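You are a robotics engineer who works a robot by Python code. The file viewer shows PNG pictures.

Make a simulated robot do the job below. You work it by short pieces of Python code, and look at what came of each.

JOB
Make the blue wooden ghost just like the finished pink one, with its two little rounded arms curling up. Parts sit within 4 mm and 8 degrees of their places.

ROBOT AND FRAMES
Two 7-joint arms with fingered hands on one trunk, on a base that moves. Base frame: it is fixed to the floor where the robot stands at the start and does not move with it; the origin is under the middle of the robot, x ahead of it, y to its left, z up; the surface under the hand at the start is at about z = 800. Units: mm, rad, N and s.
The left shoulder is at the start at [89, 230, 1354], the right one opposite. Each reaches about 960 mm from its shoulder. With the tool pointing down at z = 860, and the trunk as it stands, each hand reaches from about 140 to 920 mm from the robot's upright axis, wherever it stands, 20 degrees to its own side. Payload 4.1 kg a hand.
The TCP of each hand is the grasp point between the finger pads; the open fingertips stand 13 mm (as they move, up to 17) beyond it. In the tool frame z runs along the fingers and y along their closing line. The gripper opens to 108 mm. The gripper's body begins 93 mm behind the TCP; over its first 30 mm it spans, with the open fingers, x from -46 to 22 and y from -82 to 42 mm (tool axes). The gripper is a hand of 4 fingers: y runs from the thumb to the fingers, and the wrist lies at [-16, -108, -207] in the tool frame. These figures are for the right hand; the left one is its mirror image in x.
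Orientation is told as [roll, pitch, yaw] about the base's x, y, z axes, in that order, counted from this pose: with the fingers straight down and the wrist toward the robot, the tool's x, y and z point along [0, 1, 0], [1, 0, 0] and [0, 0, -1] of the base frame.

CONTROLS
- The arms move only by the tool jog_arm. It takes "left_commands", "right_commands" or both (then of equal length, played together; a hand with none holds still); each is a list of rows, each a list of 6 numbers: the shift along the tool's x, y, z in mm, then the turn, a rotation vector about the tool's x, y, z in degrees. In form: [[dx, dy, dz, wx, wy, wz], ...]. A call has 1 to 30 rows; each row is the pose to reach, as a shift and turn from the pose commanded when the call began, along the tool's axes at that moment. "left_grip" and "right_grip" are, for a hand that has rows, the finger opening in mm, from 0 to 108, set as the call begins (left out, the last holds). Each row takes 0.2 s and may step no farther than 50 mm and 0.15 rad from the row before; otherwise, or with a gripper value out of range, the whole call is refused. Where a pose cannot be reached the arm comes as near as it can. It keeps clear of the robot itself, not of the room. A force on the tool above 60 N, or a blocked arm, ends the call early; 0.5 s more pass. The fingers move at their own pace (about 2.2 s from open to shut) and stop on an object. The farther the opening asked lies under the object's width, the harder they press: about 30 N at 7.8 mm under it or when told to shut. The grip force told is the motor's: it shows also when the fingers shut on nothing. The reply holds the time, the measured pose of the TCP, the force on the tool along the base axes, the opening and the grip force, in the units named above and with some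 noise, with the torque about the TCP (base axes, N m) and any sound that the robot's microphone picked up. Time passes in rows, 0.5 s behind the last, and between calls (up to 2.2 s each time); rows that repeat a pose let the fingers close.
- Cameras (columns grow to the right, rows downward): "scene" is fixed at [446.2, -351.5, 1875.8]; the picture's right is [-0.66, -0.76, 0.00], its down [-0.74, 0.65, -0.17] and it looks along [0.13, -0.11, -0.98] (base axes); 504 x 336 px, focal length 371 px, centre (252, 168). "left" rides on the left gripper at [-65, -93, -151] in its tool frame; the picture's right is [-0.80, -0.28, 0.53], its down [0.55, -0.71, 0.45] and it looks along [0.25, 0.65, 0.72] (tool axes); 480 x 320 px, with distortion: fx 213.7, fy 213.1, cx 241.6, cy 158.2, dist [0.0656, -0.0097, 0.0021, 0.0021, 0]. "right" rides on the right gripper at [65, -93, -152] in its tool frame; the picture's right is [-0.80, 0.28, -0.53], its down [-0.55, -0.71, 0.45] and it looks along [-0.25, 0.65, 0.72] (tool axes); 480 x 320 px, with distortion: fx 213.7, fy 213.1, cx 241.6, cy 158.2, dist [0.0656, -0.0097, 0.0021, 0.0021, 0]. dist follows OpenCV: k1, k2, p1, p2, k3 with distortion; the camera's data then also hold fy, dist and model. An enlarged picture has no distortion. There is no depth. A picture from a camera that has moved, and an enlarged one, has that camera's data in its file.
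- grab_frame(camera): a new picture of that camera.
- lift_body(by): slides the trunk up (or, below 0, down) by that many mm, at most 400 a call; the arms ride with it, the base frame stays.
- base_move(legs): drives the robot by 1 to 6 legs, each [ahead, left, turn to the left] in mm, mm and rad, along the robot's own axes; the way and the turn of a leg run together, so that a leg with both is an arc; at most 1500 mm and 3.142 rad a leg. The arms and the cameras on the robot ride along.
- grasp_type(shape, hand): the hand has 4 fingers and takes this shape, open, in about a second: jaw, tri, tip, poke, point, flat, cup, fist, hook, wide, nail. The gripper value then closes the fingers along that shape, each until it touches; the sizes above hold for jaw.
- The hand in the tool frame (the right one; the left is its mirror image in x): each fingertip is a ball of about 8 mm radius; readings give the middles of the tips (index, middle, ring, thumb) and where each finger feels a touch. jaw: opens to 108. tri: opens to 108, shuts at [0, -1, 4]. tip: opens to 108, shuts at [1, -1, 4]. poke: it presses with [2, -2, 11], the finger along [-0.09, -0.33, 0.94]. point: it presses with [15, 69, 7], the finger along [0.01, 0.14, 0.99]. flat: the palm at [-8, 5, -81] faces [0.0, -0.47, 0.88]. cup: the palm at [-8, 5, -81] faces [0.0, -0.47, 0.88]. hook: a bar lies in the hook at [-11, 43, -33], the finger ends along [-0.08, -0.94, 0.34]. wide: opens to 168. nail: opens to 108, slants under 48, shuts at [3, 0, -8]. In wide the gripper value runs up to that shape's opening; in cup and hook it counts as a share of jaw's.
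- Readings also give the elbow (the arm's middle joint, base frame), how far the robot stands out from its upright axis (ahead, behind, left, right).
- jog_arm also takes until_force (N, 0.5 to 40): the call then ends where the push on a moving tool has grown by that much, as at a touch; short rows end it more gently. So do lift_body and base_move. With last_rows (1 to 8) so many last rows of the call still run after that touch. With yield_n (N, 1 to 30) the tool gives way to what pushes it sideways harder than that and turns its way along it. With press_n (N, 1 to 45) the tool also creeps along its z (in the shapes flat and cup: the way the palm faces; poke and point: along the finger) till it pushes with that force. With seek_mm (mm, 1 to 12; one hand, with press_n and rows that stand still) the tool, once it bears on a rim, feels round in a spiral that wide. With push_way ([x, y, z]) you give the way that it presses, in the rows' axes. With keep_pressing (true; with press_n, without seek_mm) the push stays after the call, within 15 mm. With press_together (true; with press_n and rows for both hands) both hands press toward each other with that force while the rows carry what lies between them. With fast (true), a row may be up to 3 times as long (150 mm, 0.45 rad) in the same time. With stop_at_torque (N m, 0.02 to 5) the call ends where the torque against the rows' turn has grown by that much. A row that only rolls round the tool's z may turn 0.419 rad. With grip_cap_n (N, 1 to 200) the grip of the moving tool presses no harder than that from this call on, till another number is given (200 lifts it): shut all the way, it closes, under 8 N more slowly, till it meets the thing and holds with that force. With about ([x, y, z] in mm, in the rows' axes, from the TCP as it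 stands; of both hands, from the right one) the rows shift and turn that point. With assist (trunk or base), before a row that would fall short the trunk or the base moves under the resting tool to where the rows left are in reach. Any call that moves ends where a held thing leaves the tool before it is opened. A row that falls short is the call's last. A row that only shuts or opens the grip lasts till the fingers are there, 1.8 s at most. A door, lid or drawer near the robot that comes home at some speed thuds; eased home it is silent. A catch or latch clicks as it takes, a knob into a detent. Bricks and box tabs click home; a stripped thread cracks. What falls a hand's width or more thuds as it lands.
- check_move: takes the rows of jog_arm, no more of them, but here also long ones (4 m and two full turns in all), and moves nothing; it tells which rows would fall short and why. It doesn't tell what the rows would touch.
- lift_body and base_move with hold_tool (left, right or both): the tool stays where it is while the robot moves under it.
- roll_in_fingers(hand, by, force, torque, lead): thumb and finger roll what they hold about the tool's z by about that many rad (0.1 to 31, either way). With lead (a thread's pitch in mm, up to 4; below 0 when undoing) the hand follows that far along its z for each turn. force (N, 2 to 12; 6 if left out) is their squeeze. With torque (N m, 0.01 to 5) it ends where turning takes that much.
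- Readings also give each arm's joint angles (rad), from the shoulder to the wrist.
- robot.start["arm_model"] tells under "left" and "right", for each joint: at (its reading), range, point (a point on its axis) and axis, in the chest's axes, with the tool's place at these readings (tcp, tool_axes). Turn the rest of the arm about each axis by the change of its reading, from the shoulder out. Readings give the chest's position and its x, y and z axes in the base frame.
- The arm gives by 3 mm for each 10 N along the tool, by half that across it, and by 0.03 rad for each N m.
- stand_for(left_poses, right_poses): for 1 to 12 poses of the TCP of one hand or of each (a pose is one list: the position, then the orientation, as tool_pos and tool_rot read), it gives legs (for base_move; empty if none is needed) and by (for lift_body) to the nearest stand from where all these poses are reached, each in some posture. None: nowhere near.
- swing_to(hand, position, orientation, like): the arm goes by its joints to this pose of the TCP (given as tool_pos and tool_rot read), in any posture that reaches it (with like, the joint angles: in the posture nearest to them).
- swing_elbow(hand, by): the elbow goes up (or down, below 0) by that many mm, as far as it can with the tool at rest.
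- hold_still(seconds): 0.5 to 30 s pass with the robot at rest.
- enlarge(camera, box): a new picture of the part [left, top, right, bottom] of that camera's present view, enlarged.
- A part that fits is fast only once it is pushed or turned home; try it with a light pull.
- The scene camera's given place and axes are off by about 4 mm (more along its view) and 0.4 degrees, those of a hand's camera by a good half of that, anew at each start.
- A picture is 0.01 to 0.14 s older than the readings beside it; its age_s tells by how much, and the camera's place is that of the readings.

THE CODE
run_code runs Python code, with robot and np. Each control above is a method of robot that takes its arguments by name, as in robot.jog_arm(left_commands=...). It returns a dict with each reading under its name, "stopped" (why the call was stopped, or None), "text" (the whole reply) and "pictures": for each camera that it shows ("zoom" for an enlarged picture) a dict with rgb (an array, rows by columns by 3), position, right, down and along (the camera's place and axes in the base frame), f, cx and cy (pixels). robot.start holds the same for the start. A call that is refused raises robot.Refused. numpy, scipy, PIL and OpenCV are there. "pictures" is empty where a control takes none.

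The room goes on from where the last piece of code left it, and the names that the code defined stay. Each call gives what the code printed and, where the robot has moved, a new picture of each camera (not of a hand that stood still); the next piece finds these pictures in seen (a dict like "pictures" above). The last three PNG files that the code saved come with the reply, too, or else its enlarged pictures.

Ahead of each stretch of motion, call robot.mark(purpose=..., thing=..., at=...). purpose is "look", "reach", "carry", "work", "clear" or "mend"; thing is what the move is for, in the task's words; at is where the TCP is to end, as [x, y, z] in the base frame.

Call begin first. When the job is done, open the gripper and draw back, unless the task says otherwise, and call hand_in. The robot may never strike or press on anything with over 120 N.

Request:
begin()

```text
The code runs in /workdir/runs/start0.
t: 0.0
left_tool_pos: [563.0, -7.0, 1039.7]
left_tool_rot: [0.002, 0.002, -0.001]
left_wrist_force: [1.0, -1.2, -0.7]
left_moment: [-0.01, -0.02, 0.02]
left_gripper_width: 107.3
left_grasp_force: 0.1
left_shape: jaw
left_fingertips: [[-9.0, 61.1, 4.1], [10.3, 60.3, 4.0], [28.4, 62.0, -0.1], [6.9, -60.6, 2.5]]
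left_joint angles: [2.084, 0.443, -2.354, 2.166, 0.714, -0.869, 2.571]
left_elbow: [431.1, 208.5, 1522.4]
right_tool_pos: [381.6, -426.7, 1045.0]
right_tool_rot: [0.001, 0.002, 0.001]
right_wrist_force: [0.5, 0.2, 1.2]
right_moment: [0.0, 0.0, -0.01]
right_gripper_width: 107.8
right_grasp_force: 0.0
right_shape: jaw
right_fingertips: [[9.9, 61.4, 3.9], [-9.8, 61.8, 4.2], [-27.6, 61.5, -0.3], [-7.5, -60.7, 1.5]]
right_joint angles: [-0.187, 2.178, -0.778, 2.438, -0.314, -0.452, 2.231]
right_elbow: [104.6, -567.3, 1516.1]
trunk travel left (down, up): [-830.0, 110.0]
robot x, y, heading: [5.2, -0.5, 0.002]
stands out: [644.0, 289.0, 298.0, 649.0]
chest position: [3.8, -2.2, 1323.0]
chest axes: [[1.0, 0.0, -0.0031], [0.0, 1.0, 0.002], [0.0031, -0.002, 1.0]]
at 0 s; pictures: scene, right, left
```

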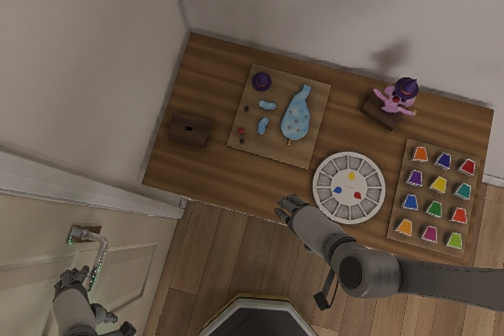

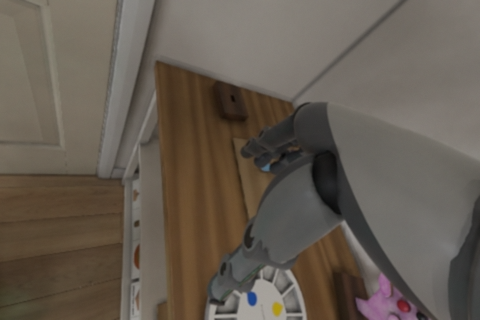

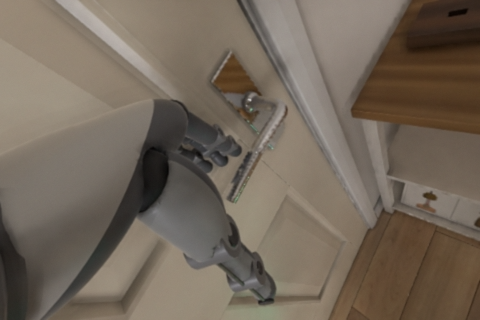

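```python
print(robot.start.keys())
for k,v in robot.start['pictures'].items():
    print(k,{a:b for a,b in v.items() if a!='rgb'})
from PIL import Image
def save(p,name,s=1):
    im=Image.fromarray(np.asarray(p['rgb']).astype(np.uint8))
    if s!=1: im=im.resize((int(im.width*s),int(im.height*s)),Image.LANCZOS)
    im.save(name)
z1=robot.enlarge(camera='scene',box=[220,55,340,175])['pictures']['zoom']
z2=robot.enlarge(camera='scene',box=[350,65,440,140])['pictures']['zoom']
z3=robot.enlarge(camera='scene',box=[150,100,230,160])['pictures']['zoom']
for z in (z1,z2,z3): print(z['rgb'].shape,{a:b for a,b in z.items() if a!='rgb'})
```

```text
dict_keys(['stopped', 'text', 't', 'left_tool_pos', 'left_tool_rot', 'left_wrist_force', 'left_moment', 'left_gripper_width', 'left_grasp_force', 'left_shape', 'left_fingertips', 'left_joint angles', 'left_elbow', 'right_tool_pos', 'right_tool_rot', 'right_wrist_force', 'right_moment', 'right_gripper_width', 'right_grasp_force', 'right_shape', 'right_fingertips', 'right_joint angles', 'right_elbow', 'trunk travel left (down, up)', 'robot x, y, heading', 'stands out', 'chest position', 'chest axes', 'pictures', 'arm_model'])
scene {'position': array([ 446.2, -351.5, 1875.8]), 'right': array([-0.6558, -0.755 ,  0.    ]), 'down': array([-0.7436,  0.6459, -0.1727]), 'along': array([ 0.1304, -0.1133, -0.985 ]), 'f': 371.2, 'cx': 252.0, 'cy': 168.0, 'age_s': 0.032}
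right {'position': array([ 289.1, -362. , 1197.6]), 'right': array([ 0.2838, -0.7997,  0.529 ]), 'down': array([-0.7062, -0.5475, -0.4489]), 'along': array([ 0.6487, -0.2461, -0.7202]), 'f': 213.7, 'cx': 241.6, 'cy': 158.2, 'fy': 213.1, 'dist': array([ 0.0656, -0.0097,  0.0021,  0.0021,  0.    ]), 'model': 'radial', 'age_s': 0.033}
left {'position': array([ 469.6,  -72.4, 1190.4]), 'right': array([-0.2825, -0.7976, -0.533 ]), 'down': array([-0.7077,  0.5483, -0.4456]), 'along': array([ 0.6476,  0.2513, -0.7194]), 'f': 213.7, 'cx': 241.6, 'cy': 158.2, 'fy': 213.1, 'dist': array([ 0.0656, -0.0097,  0.0021,  0.0021,  0.    ]), 'model': 'radial', 'age_s': 0.053}
(336, 504, 3) {'position': array([ 446.2, -351.5, 1875.8]), 'right': array([-0.6558, -0.755 ,  0.    ]), 'down': array([-0.7436,  0.6459, -0.1727]), 'along': array([ 0.1304, -0.1133, -0.985 ]), 'f': 1039.4, 'cx': 173.6, 'cy': 316.4, 'age_s': 0.032}
(336, 504, 3) {'position': array([ 446.2, -351.5, 1875.8]), 'right': array([-0.6558, -0.755 ,  0.    ]), 'down': array([-0.7436,  0.6459, -0.1727]), 'along': array([ 0.1304, -0.1133, -0.985 ]), 'f': 1663.0, 'cx': -388.6, 'cy': 461.4, 'age_s': 0.032}
(336, 504, 3) {'position': array([ 446.2, -351.5, 1875.8]), 'right': array([-0.6558, -0.755 ,  0.    ]), 'down': array([-0.7436,  0.6459, -0.1727]), 'along': array([ 0.1304, -0.1133, -0.985 ]), 'f': 2078.8, 'cx': 599.2, 'cy': 380.8, 'age_s': 0.032}
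at 0 s; pictures: 002_zoom.png, 003_zoom.png, 004_zoom.png
```

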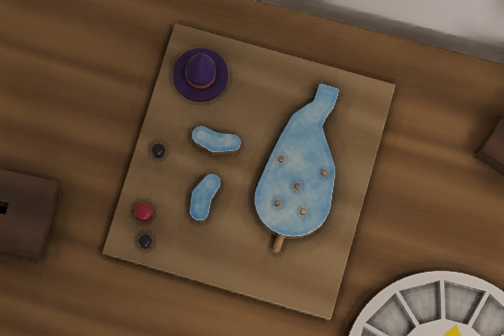

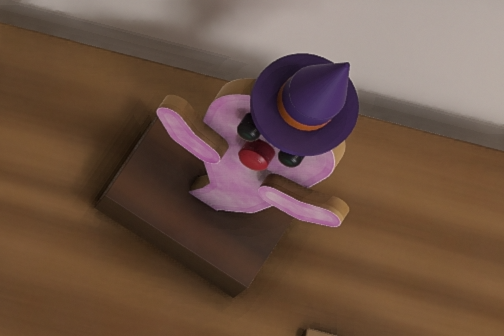

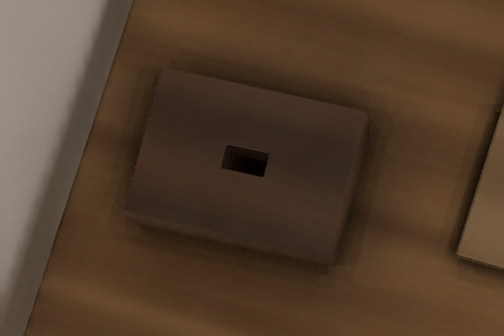

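```python
import cv2
def zoom(cam,box,name=None,s=2):
    z=robot.enlarge(camera=cam,box=box)['pictures']['zoom']
    if name: save(z,name,s)
    return z
zb=zoom('scene',[255,80,345,150],'a.png')
za=zoom('scene',[230,95,290,150],'b.png')
zp=zoom('scene',[362,72,428,132],'c.png')
for z in (zb,za,zp): print(z['rgb'].shape,z['f'],z['cx'],z['cy'])
print(robot.start['arm_model'])
```

```text
(336, 504, 3) 1781.8 21.6 422.4
(336, 504, 3) 2267.8 203.1 446.0
(336, 504, 3) 2078.8 -548.8 537.6
{'left': {'at': [2.08322, 0.44331, -2.35375, 2.16543, 0.71367, -0.86952, 2.57157], 'range': [[-1.15192, 2.96706], [-0.40143, 2.56563], [-2.56563, 2.56563], [0.03491, 2.51327], [-2.86234, 2.86234], [-2.00713, 2.00713], [-3.00197, 3.00197]], 'point': [[66.0, 168.3, 0.2], [84.8, 232.3, 31.1], [183.7, 231.6, 89.5], [428.3, 214.1, 202.3], [445.7, 161.2, 107.1], [446.6, 13.3, -73.9], [479.9, 13.2, -117.6]], 'axis': [[0.0009, -0.9559, -0.2936], [-0.4929, -0.2559, 0.8316], [-0.861, 0.006, -0.5085], [0.2611, 0.8633, -0.4319], [0.1208, 0.4147, 0.9019], [-0.4296, 0.8409, -0.3291], [-0.6058, 0.0019, 0.7956]], 'slides': [False, False, False, False, False, False, False], 'tcp': [555.8, -3.4, -280.3], 'tool_axes': [[-0.0003, 1.0, -0.0026], [1.0, 0.0003, 0.005], [0.005, -0.0026, -1.0]]}, 'right': {'at': [-0.18762, 2.17817, -0.77911, 2.43857, -0.31486, -0.45187, 2.23123], 'range': [[-1.15192, 2.96706], [-0.40143, 2.56563], [-2.56563, 2.56563], [0.03491, 2.51327], [-2.86234, 2.86234], [-2.00713, 2.00713], [-3.00197, 3.00197]], 'point': [[66.0, -163.1, 0.8], [61.9, -236.5, 1.3], [68.2, -330.9, 66.5], [101.0, -564.9, 196.8], [150.9, -555.9, 98.9], [266.2, -438.7, -67.3], [299.5, -438.8, -111.1]], 'axis': [[-0.0009, -0.9548, 0.2974], [-0.983, 0.0554, 0.175], [0.0547, -0.8216, 0.5674], [0.8154, 0.3647, 0.4496],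 [0.3309, 0.3437, -0.8789], [0.6282, 0.6147, 0.4769], [0.6052, -0.0009, -0.7961]], 'slides': [False, False, False, False, False, False, False], 'tcp': [375.3, -422.8, -273.8], 'tool_axes': [[-0.0008, 1.0, -0.0017], [1.0, 0.0008, 0.0043], [0.0043, -0.0017, -1.0]]}}
at 0 s; pictures: a.png, b.png, c.png
```

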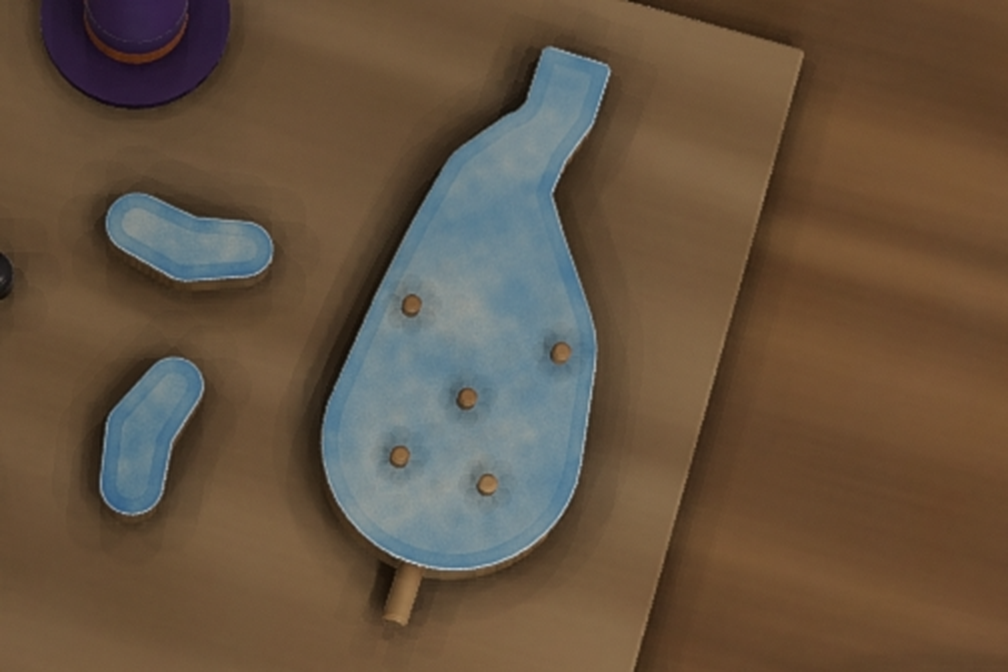

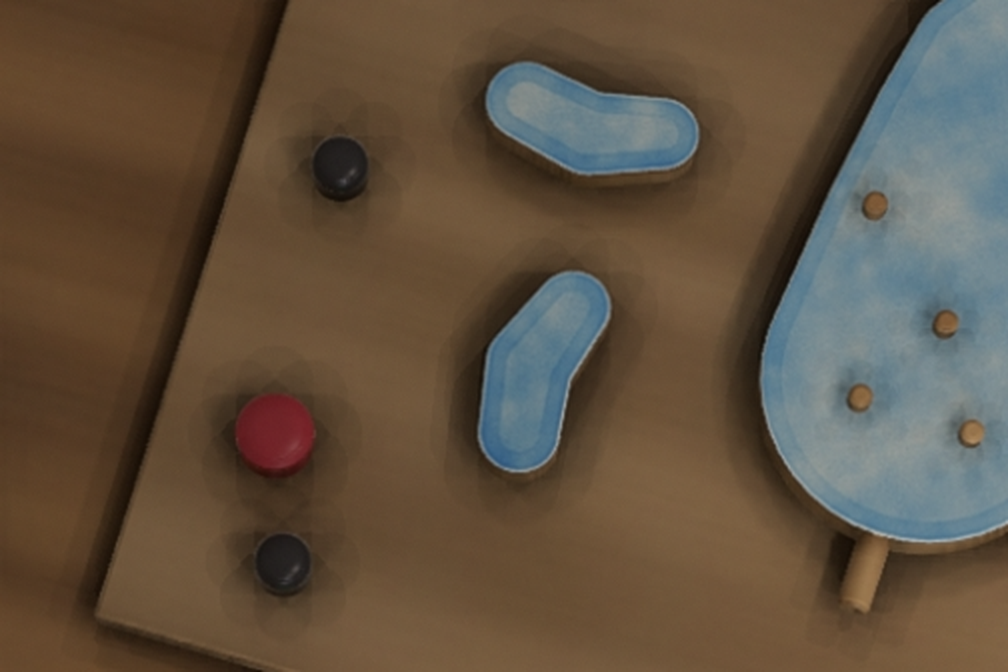

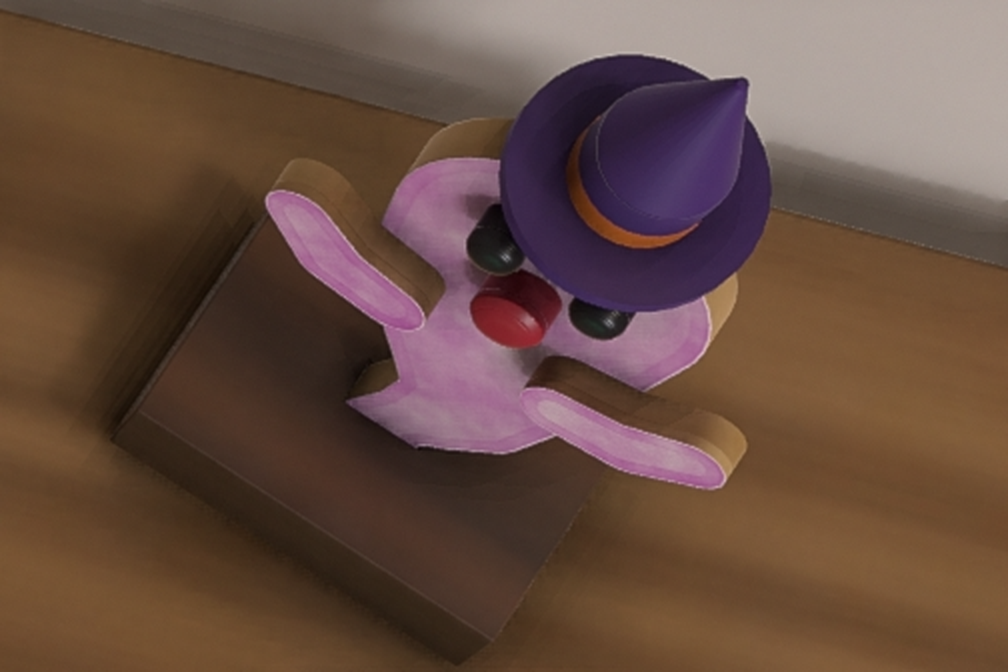

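```python
zl1=zoom('left',[340,250,460,320],'a.png')
zl2=zoom('left',[200,70,320,190],'b.png')
zr=zoom('right',[380,0,480,70],'c.png')
for z in (zl1,zl2,zr): print({a:b for a,b in z.items() if a!='rgb'})
```

```text
{'position': array([ 469.6,  -72.4, 1190.4]), 'right': array([-0.2825, -0.7976, -0.533 ]), 'down': array([-0.7077,  0.5483, -0.4456]), 'along': array([ 0.6476,  0.2513, -0.7194]), 'f': 924.9, 'cx': -405.6, 'cy': -360.0, 'age_s': 0.053}
{'position': array([ 469.6,  -72.4, 1190.4]), 'right': array([-0.2825, -0.7976, -0.533 ]), 'down': array([-0.7077,  0.5483, -0.4456]), 'along': array([ 0.6476,  0.2513, -0.7194]), 'f': 572.4, 'cx': 191.7, 'cy': 234.7, 'age_s': 0.053}
{'position': array([ 289.1, -362. , 1197.6]), 'right': array([ 0.2838, -0.7997,  0.529 ]), 'down': array([-0.7062, -0.5475, -0.4489]), 'along': array([ 0.6487, -0.2461, -0.7202]), 'f': 1001.9, 'cx': -589.9, 'cy': 710.2, 'age_s': 0.033}
at 0 s; pictures: a.png, b.png, c.png
```

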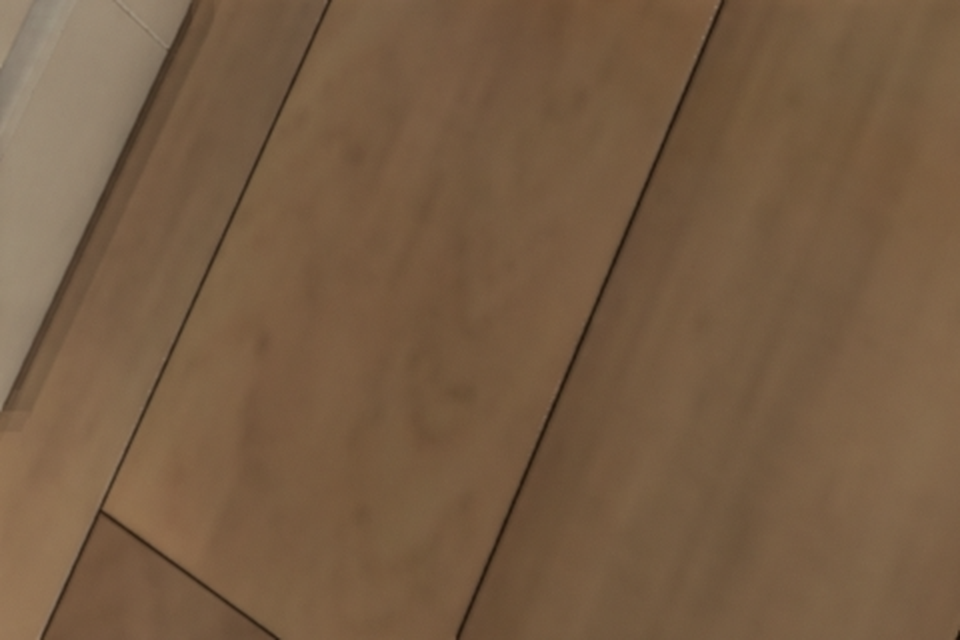

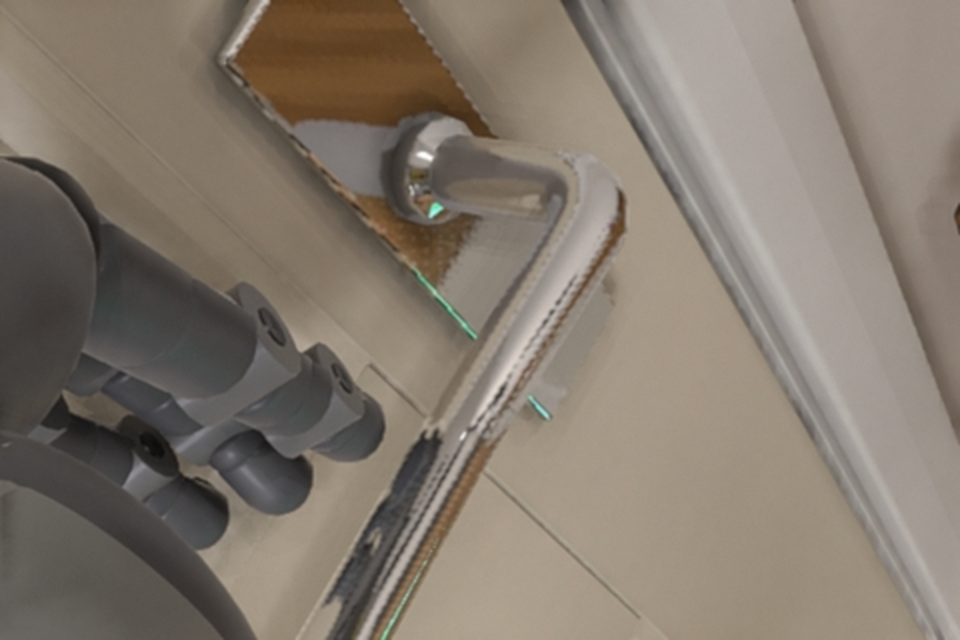

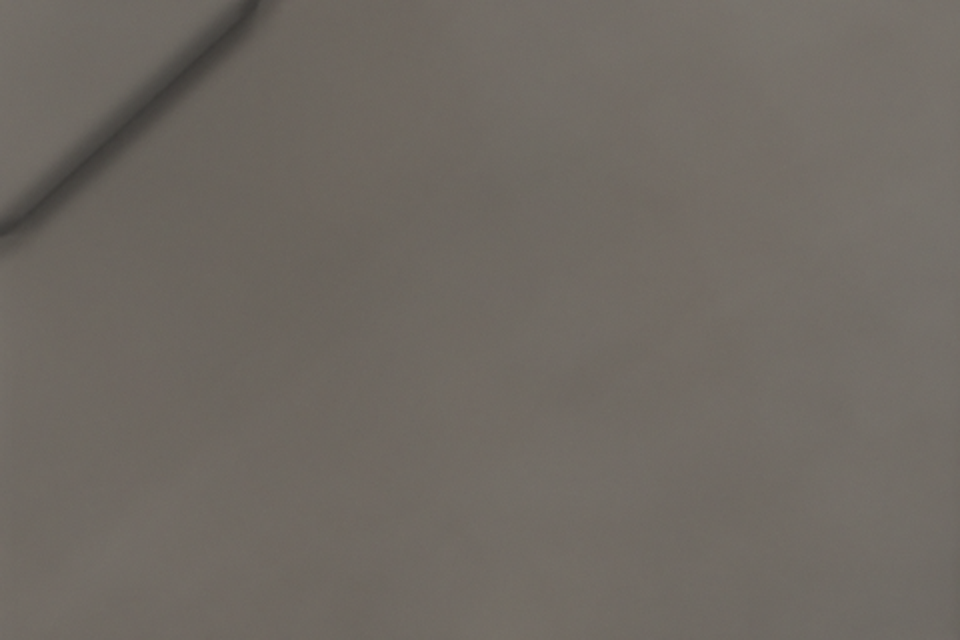

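```python
zr1=zoom('right',[340,250,460,320],'a.png')
zr2=zoom('right',[200,70,320,190],'b.png')
zl=zoom('left',[380,0,480,70],'c.png')
for z in (zr1,zr2,zl): print({a:b for a,b in z.items() if a!='rgb'})
def ray(p,u,v):
    d=np.array(p['along'])+np.array(p['right'])*(u-p['cx'])/p['f']+np.array(p['down'])*(v-p['cy'])/p.get('fy',p['f'])
    return np.array(p['position'],float),d/np.linalg.norm(d)
def onz(p,u,v,z):
    o,d=ray(p,u,v); return o+d*(z-o[2])/d[2]
def proj(p,X):
    r=np.asarray(X,float)-p['position']
    w=r@p['along']
    return np.stack([p['cx']+p['f']*(r@p['right'])/w, p['cy']+p.get('fy',p['f'])*(r@p['down'])/w],-1)
def tri(obs):
    A=np.zeros((3,3));b=np.zeros(3)
    rs=[ray(*o) for o in obs]
    for o,d in rs:
        M=np.eye(3)-np.outer(d,d);A+=M;b+=M@o
    X=np.linalg.solve(A,b)
    return X,[round(float(np.linalg.norm(np.cross(X-o,d))),2) for o,d in rs]
np.set_printoptions(precision=2,suppress=True,linewidth=150)
S=robot.start['pictures']['scene']
for n,uv in dict(tab1=(191,33),tab2=(142,183),tab3=(493,109),tab4=(470,268),b1=(252,64),b2=(331,85),b3=(309,168),b4=(227,146),base=(189,129),body=(296,118),pink=(385,108),pal=(349,187)).items():
    print(n,onz(S,*uv,800))
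```

```text
{'position': array([ 289.1, -362. , 1197.6]), 'right': array([ 0.2838, -0.7997,  0.529 ]), 'down': array([-0.7062, -0.5475, -0.4489]), 'along': array([ 0.6487, -0.2461, -0.7202]), 'f': 924.9, 'cx': -405.6, 'cy': -360.0, 'age_s': 0.033}
{'position': array([ 289.1, -362. , 1197.6]), 'right': array([ 0.2838, -0.7997,  0.529 ]), 'down': array([-0.7062, -0.5475, -0.4489]), 'along': array([ 0.6487, -0.2461, -0.7202]), 'f': 572.4, 'cx': 191.7, 'cy': 234.7, 'age_s': 0.033}
{'position': array([ 469.6,  -72.4, 1190.4]), 'right': array([-0.2825, -0.7976, -0.533 ]), 'down': array([-0.7077,  0.5483, -0.4456]), 'along': array([ 0.6476,  0.2513, -0.7194]), 'f': 1001.9, 'cx': -589.9, 'cy': 710.2, 'age_s': 0.053}
tab1 [1039.52 -612.97  800.  ]
tab2 [ 765.79 -203.43  800.  ]
tab3 [  247.13 -1144.85   800.  ]
tab4 [ -28.4  -750.62  800.  ]
b1 [ 835.27 -689.49  800.  ]
b2 [ 624.78 -827.12  800.  ]
b3 [ 478.64 -601.87  800.  ]
b4 [ 687.5  -462.67  800.  ]
base [ 802.07 -410.5   800.  ]
body [ 617.15 -675.66  800.  ]
pink [ 463.76 -900.27  800.  ]
pal [ 360.65 -651.92  800.  ]
at 0 s; pictures: a.png, b.png, c.png
```

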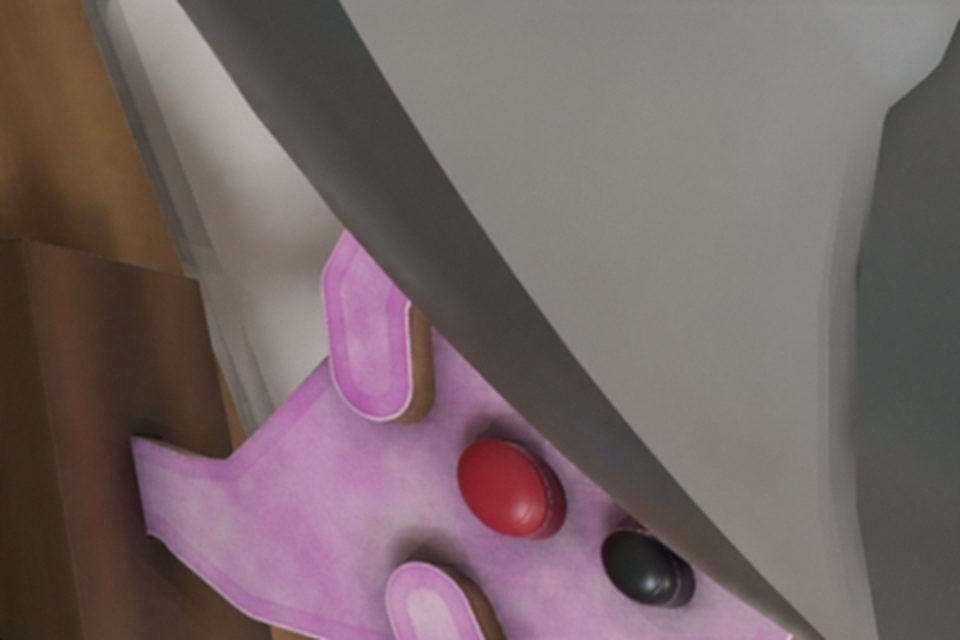

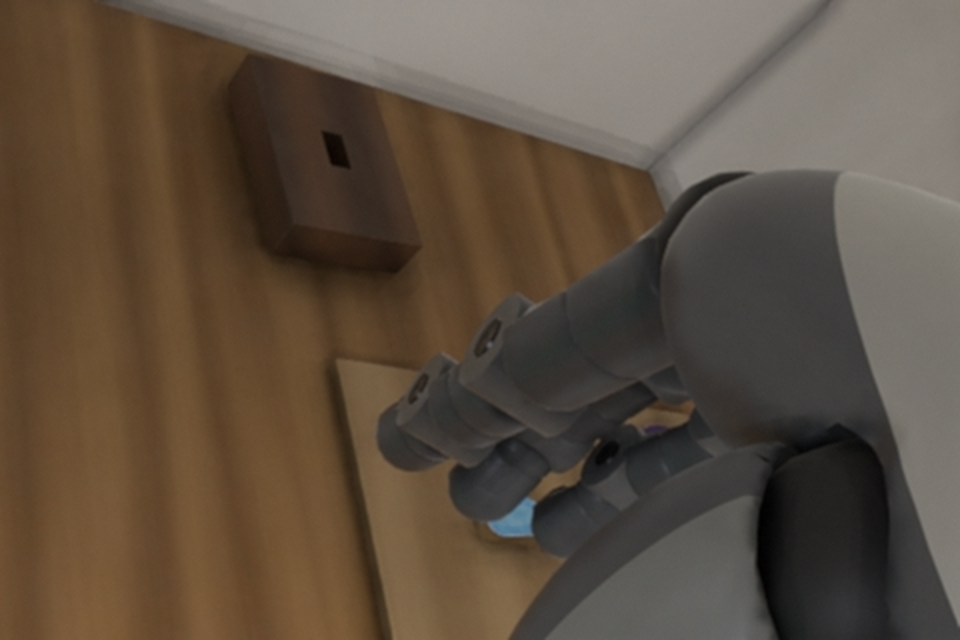

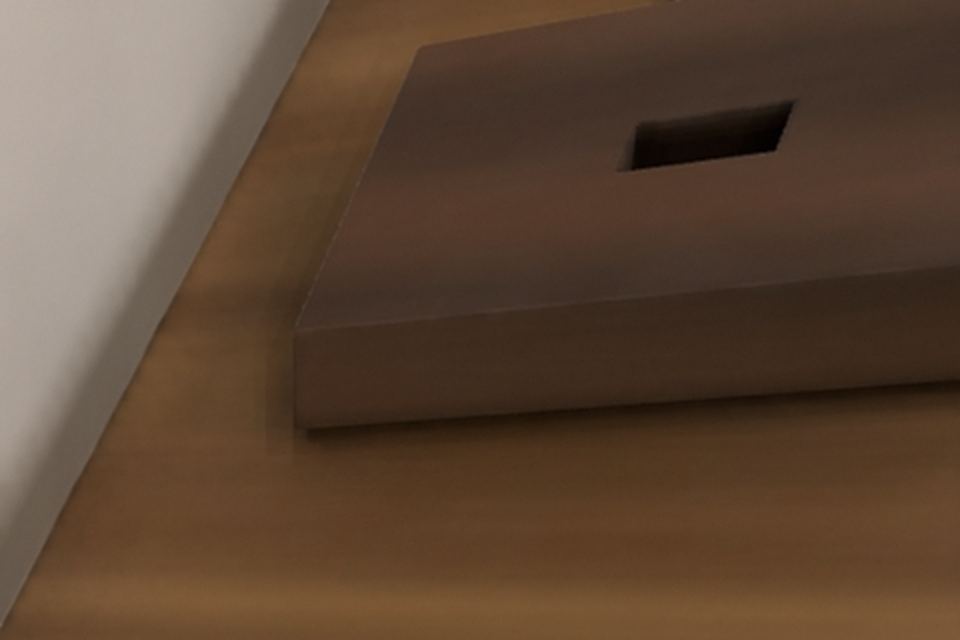

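```python
zs=zoom('scene',[155,106,223,151],'a.png')
zrb=zoom('right',[200,75,275,125],'b.png')
zlb=zoom('left',[396,0,480,56],'c.png')
for z in (zs,zrb,zlb): print(z['rgb'].shape,z['f'],z['cx'],z['cy'])
```

```text
(336, 504, 3) 2751.3 718.9 460.8
(320, 480, 3) 1370.4 266.4 532.1
(320, 480, 3) 1252.7 -839.4 884.4
at 0 s; pictures: a.png, b.png, c.png
```

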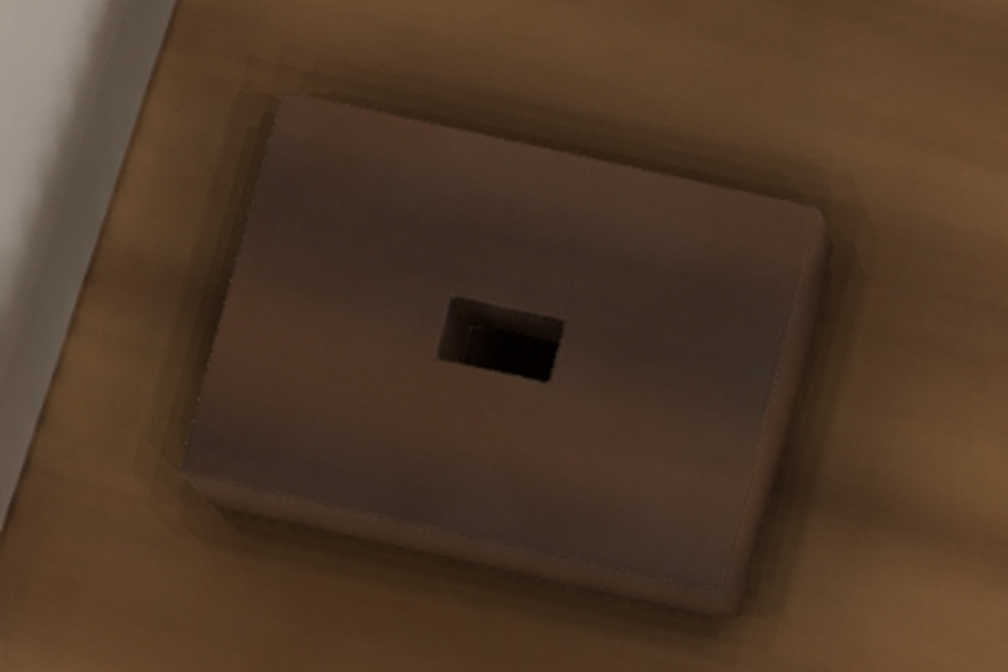

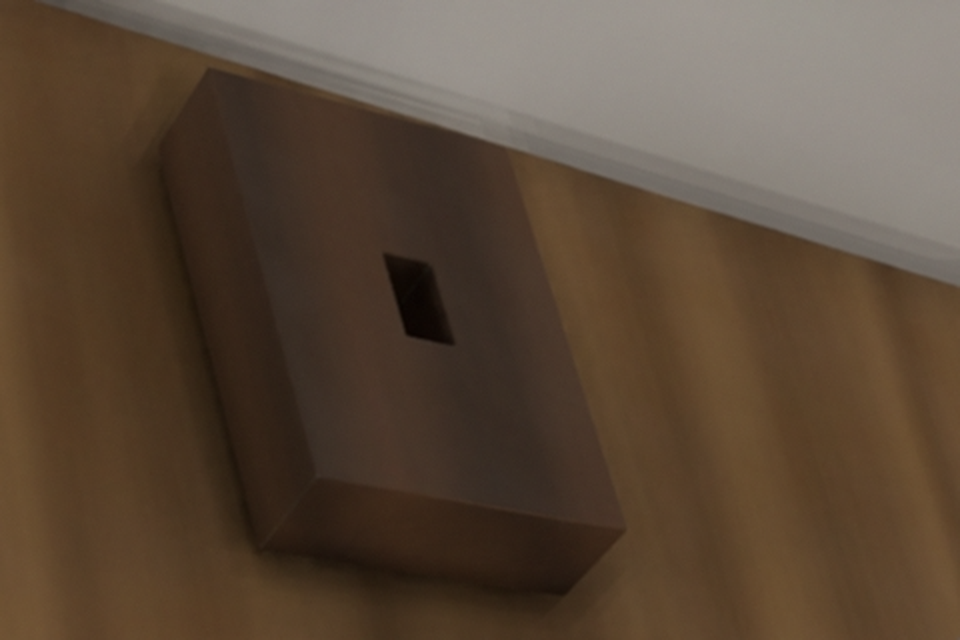

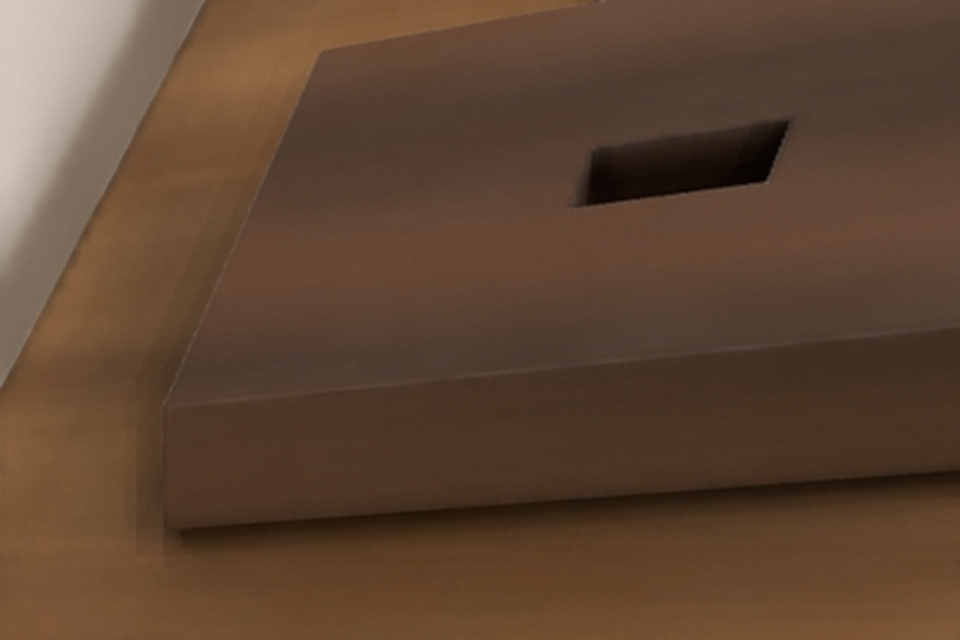

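```python
def T2(*obs): return tri([(p,u/2,v/2) for p,u,v in obs])
pts={}
pts['A']=T2((zs,183,470),(zrb,208,68),(zlb,165,406))
pts['B']=T2((zs,279,94),(zrb,505,148),(zlb,321,51))
pts['C']=T2((zs,820,205),(zrb,626,530))
pts['D']=T2((zs,722,592),(zrb,318,477))
pts['Ab']=T2((zrb,160,150),(zlb,165,530))
pts['Db']=T2((zs,736,616),(zrb,259,547))
pts['s1']=T2((zs,437,358),(zrb,383,253),(zlb,569,208))
pts['s2']=T2((zs,452,295),(zrb,431,263),(zlb,592,149))
pts['s3']=T2((zs,565,319),(zrb,456,346),(zlb,793,119))
pts['s4']=T2((zs,550,382),(zrb,407,335),(zlb,768,182))
for k,v in pts.items(): print(k,v)
P={k:v[0] for k,v in pts.items()}
print(np.linalg.norm(P['A']-P['B']),np.linalg.norm(P['A']-P['D']),np.linalg.norm(P['s1']-P['s2']),np.linalg.norm(P['s2']-P['s3']))
print('board corner',T2((z1,103*2,255*2),(zr2,335,357)))
# pink
print('nose',T2((zp,508,320),(zr1,503,488)))
print('eye',T2((zp,595,320),(zr1,636,567)))
print('tail',T2((zp,346,403),(zr1,228,459)), T2((zp,346,403),(zr1,132,436)))
```

```text
A (array([ 815.57, -339.11,  824.34]), [6.04, 5.92, 0.96])
B (array([ 863.31, -403.  ,  824.46]), [4.9, 5.41, 1.34])
C (array([ 776.72, -469.58,  820.74]), [5.43, 5.43])
D (array([ 727.69, -404.46,  822.32]), [5.16, 5.16])
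Ab (array([ 810.62, -334.64,  803.26]), [1.57, 1.57])
Db (array([ 729.14, -404.39,  795.69]), [5.66, 5.66])
s1 (array([ 800.43, -391.99,  824.59]), [5.3, 5.59, 0.92])
s2 (array([ 808.54, -402.3 ,  824.32]), [5.39, 5.73, 0.8])
s3 (array([ 789.96, -416.27,  824.24]), [5.18, 5.72, 0.83])
s4 (array([ 781.94, -405.73,  824.57]), [5.3, 5.68, 0.76])
79.75141171022607 109.53398588921021 13.116828306933916 23.24523644397476
board corner (array([ 687.87, -456.73,  802.65]), [5.09, 5.09])
nose (array([ 458.98, -875.36,  918.56]), [0.59, 0.59])
eye (array([ 444.97, -877.55,  943.1 ]), [0.27, 0.27])
tail (array([ 466.8 , -866.96,  852.52]), [4.46, 4.46]) (array([ 472.25, -882.39,  816.1 ]), [0.78, 0.78])
at 0 s; pictures: none, as the robot has not moved
```

```python
U=np.array([-0.823,-0.567,0]);U/=np.linalg.norm(U);W=np.array([-U[1],U[0],0]);ZZ=np.array([0,0,1.])
print(U,W)
def uw(X): X=np.asarray(X,float); return np.stack([X@U,X@W,X[...,2]],-1)
def xyz(u,w,z): return U*u+W*w+ZZ*z
def rect(p,O,e1,e2,r1,r2,s=5,grid=10):
    a=np.arange(r1[0],r1[1],1/s)+0.5/s;b=np.arange(r2[1],r2[0],-1/s)-0.5/s
    A,B=np.meshgrid(a,b)
    X=np.asarray(O)+A[...,None]*e1+B[...,None]*e2
    uv=proj(p,X).astype(np.float32)-0.5
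    im=cv2.remap(np.asarray(p['rgb']).astype(np.uint8),uv[...,0],uv[...,1],cv2.INTER_CUBIC)
    return im
def gridon(im,r1,r2,s,g=10):
    im=im.copy();ov=im.copy()
    for a in np.arange(np.ceil(r1[0]/g)*g,r1[1],g):
        x=int(round((a-r1[0])*s));cv2.line(ov,(x,0),(x,im.shape[0]),(255,255,255),1)
    for b in np.arange(np.ceil(r2[0]/g)*g,r2[1],g):
        y=int(round((r2[1]-b)*s));cv2.line(ov,(0,y),(im.shape[1],y),(255,255,255),1)
    im=cv2.addWeighted(im,0.75,ov,0.25,0)
    for a in np.arange(np.ceil(r1[0]/g)*g,r1[1],g):
        x=int(round((a-r1[0])*s));cv2.putText(im,'%d'%a,(x+1,12),0,0.35,(255,255,0),1)
    for b in np.arange(np.ceil(r2[0]/g)*g,r2[1],g):
        y=int(round((r2[1]-b)*s));cv2.putText(im,'%d'%b,(1,y-2),0,0.35,(255,255,0),1)
    return im
r1=(-330,-60);r2=(800,1040)
im=rect(z1,[0,0,816],U,W,r1,r2,4)
Image.fromarray(gridon(im,r1,r2,4)).save('a.png')
zw=zoom('scene',[0,0,504,336])
r1=(-700,500);r2=(100,1200)
im=rect(zw,[0,0,800],U,W,r1,r2,0.9)
Image.fromarray(gridon(im,r1,r2,0.9,100)).save('b.png')
```

```text
[-0.82 -0.57  0.  ] [ 0.57 -0.82  0.  ]
at 0 s; pictures: a.png, b.png
```

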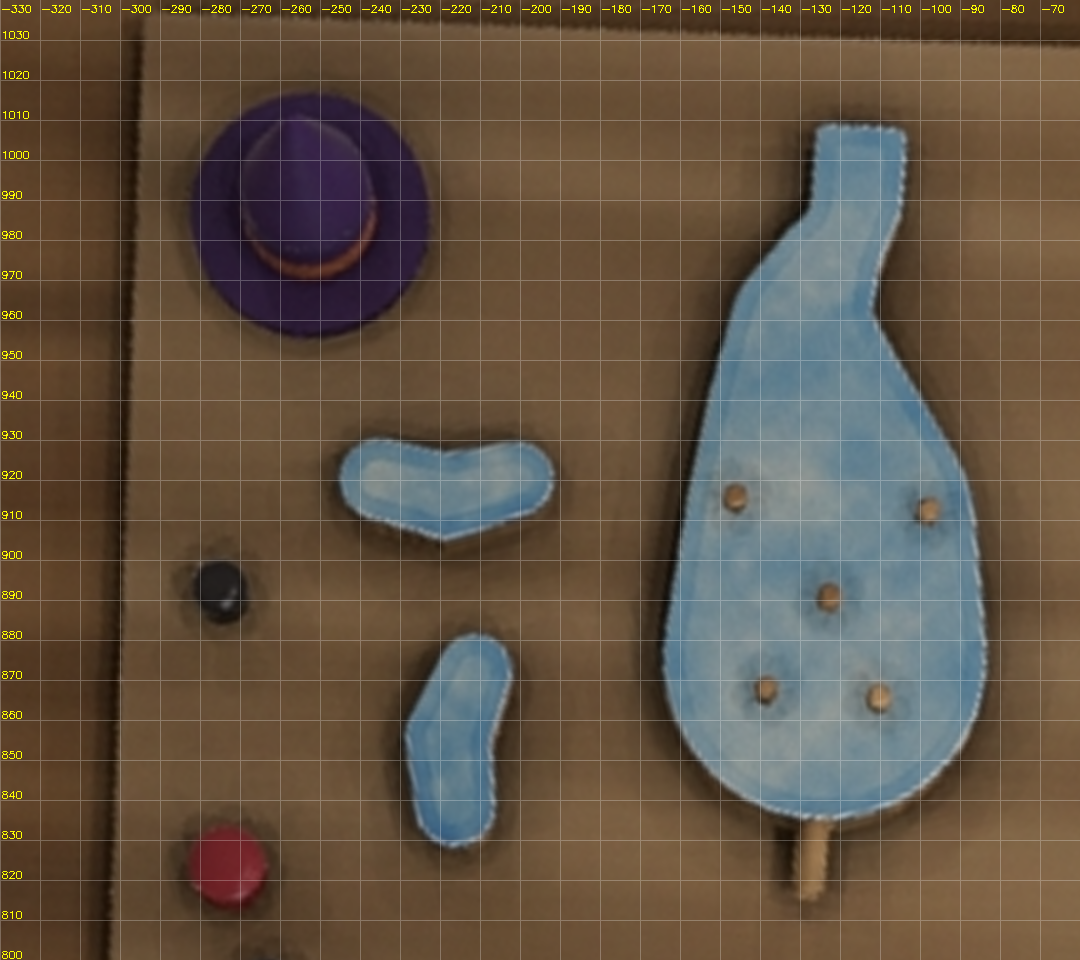

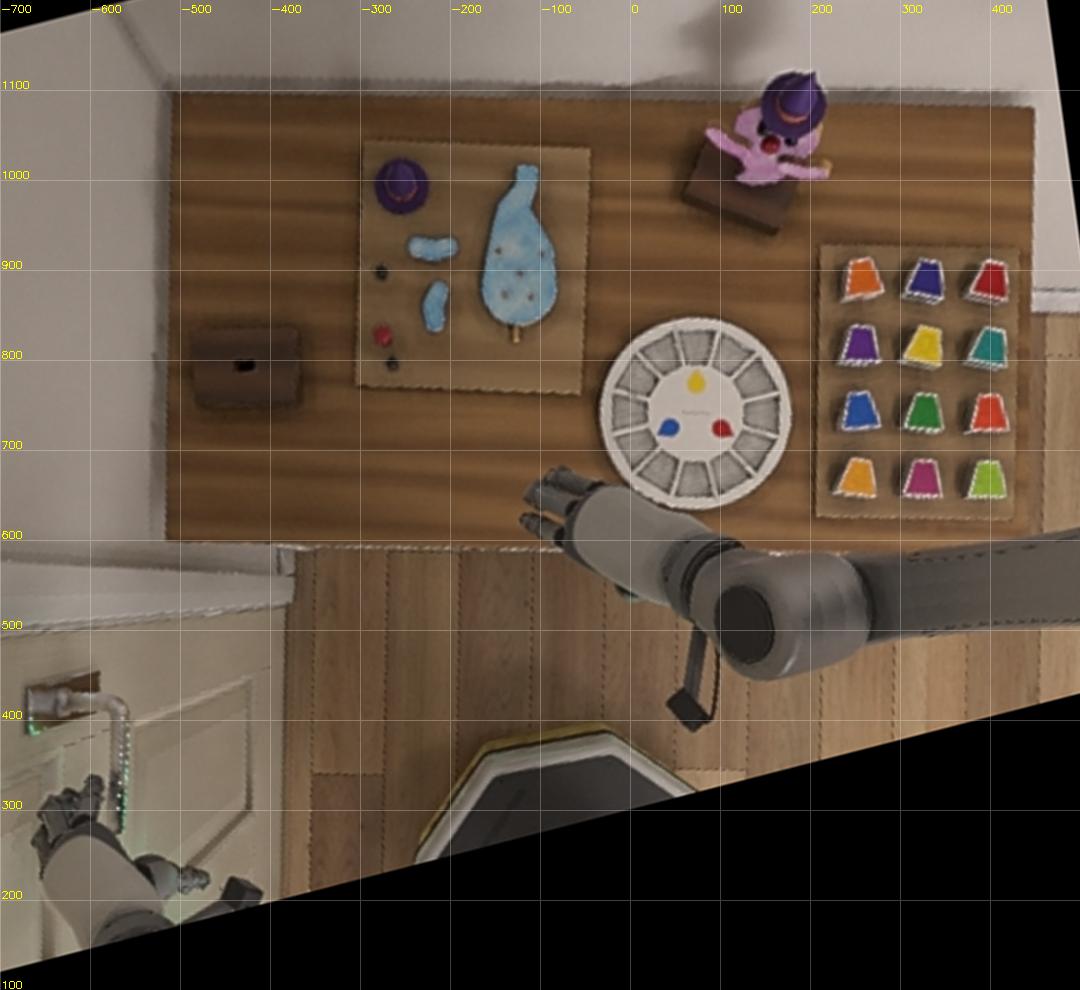

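```python
zh=zoom('scene',[40,215,130,305],'a.png')
za1=zoom('scene',[243,94,291,141],None)
print(za1['f'])
r1=(-255,-185);r2=(820,940)
im=rect(za1,[0,0,816],U,W,r1,r2,9)
Image.fromarray(gridon(im,r1,r2,9)).save('b.png')
zh2=zoom('left',[205,45,325,215],'c.png')
```

```text
2653.8
at 0 s; pictures: a.png, b.png, c.png
```

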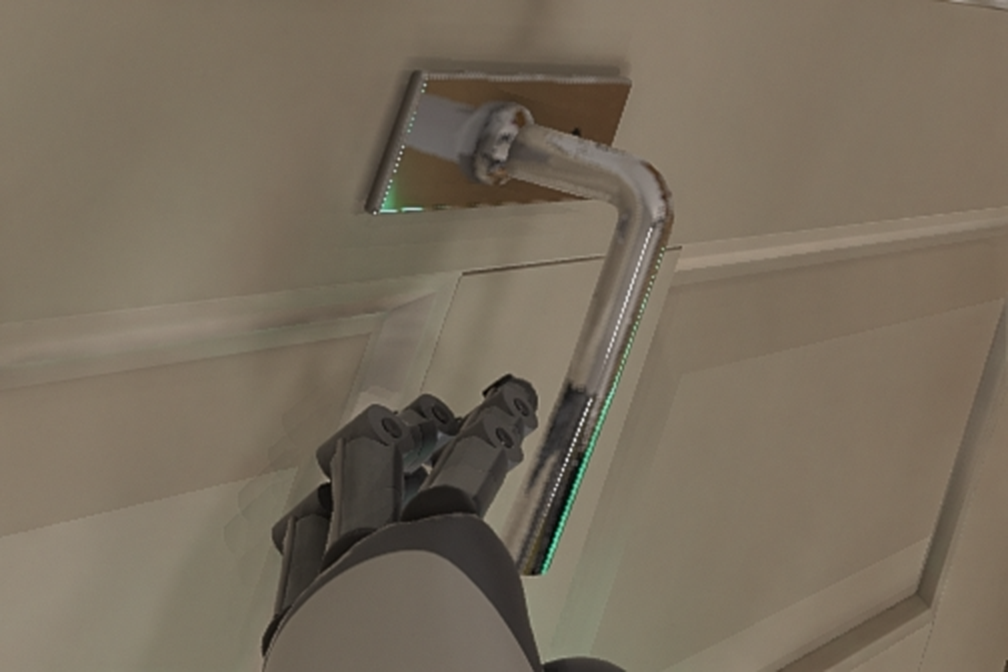

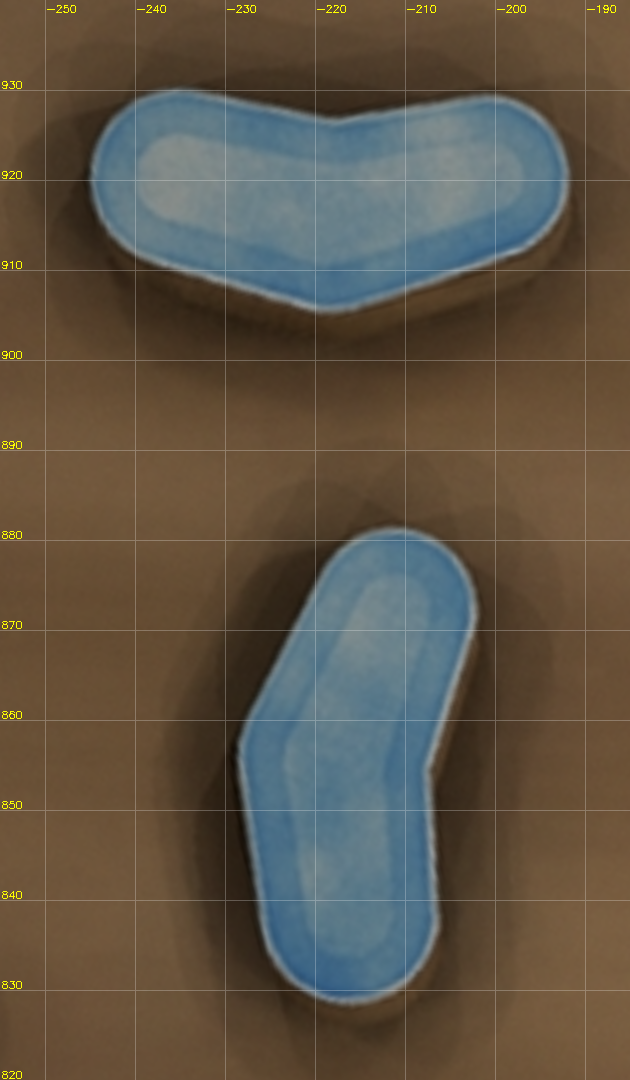

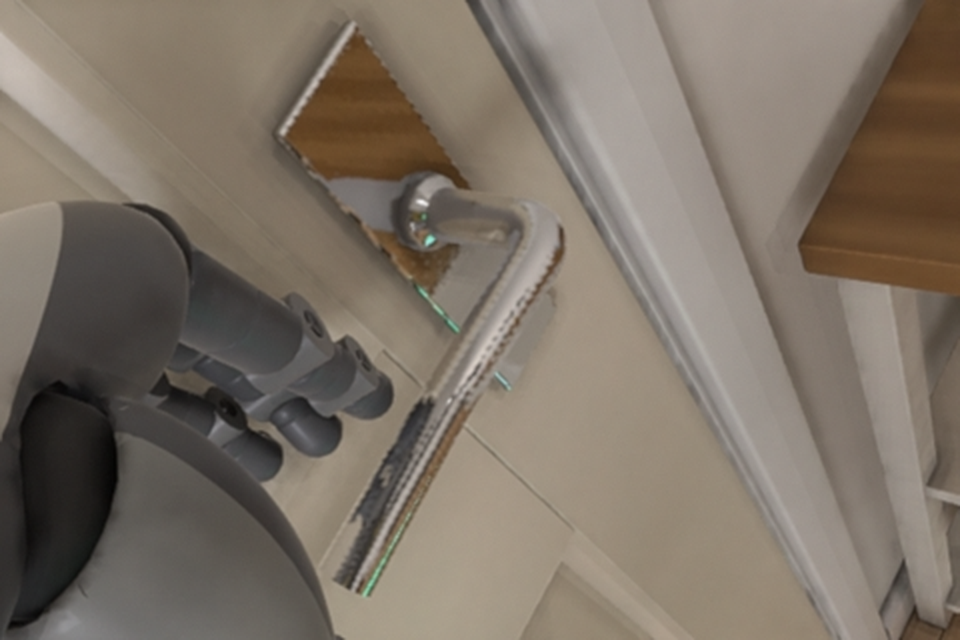

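```python
for n,o in dict(end=((zh,528,574),(zh2,352,588)),bend=((zh,645,200),(zh2,538,230)),plate_top=((zh,368,213),(zh2,278,134)),plate_top2=((zh,417,71),(zh2,352,20))).items():
    X,r=T2(*o);print(n,uw(X),r)
print('left tool',uw(np.array(robot.start['left_tool_pos'])),'right',uw(np.array(robot.start['right_tool_pos'])))
from scipy import ndimage as ndi
from scipy.optimize import least_squares
from skimage import measure as _m
```

```text
end [-492.05  321.92 1012.04] [4.57, 4.57]
bend [-491.94  437.79 1018.01] [3.96, 3.96]
plate_top [-543.99  420.63 1077.04] [4.28, 4.28]
plate_top2 [-544.02  462.21 1076.99] [4.14, 4.14]
left tool [-459.65  325.17 1039.7 ] right [ -72.16  567.88 1045.  ]
Traceback (most recent call last):
  File "code9", line 6, in <module>
    from skimage import measure as _m
ModuleNotFoundError: No module named 'skimage'
at 0 s; pictures: none, as the robot has not moved
```

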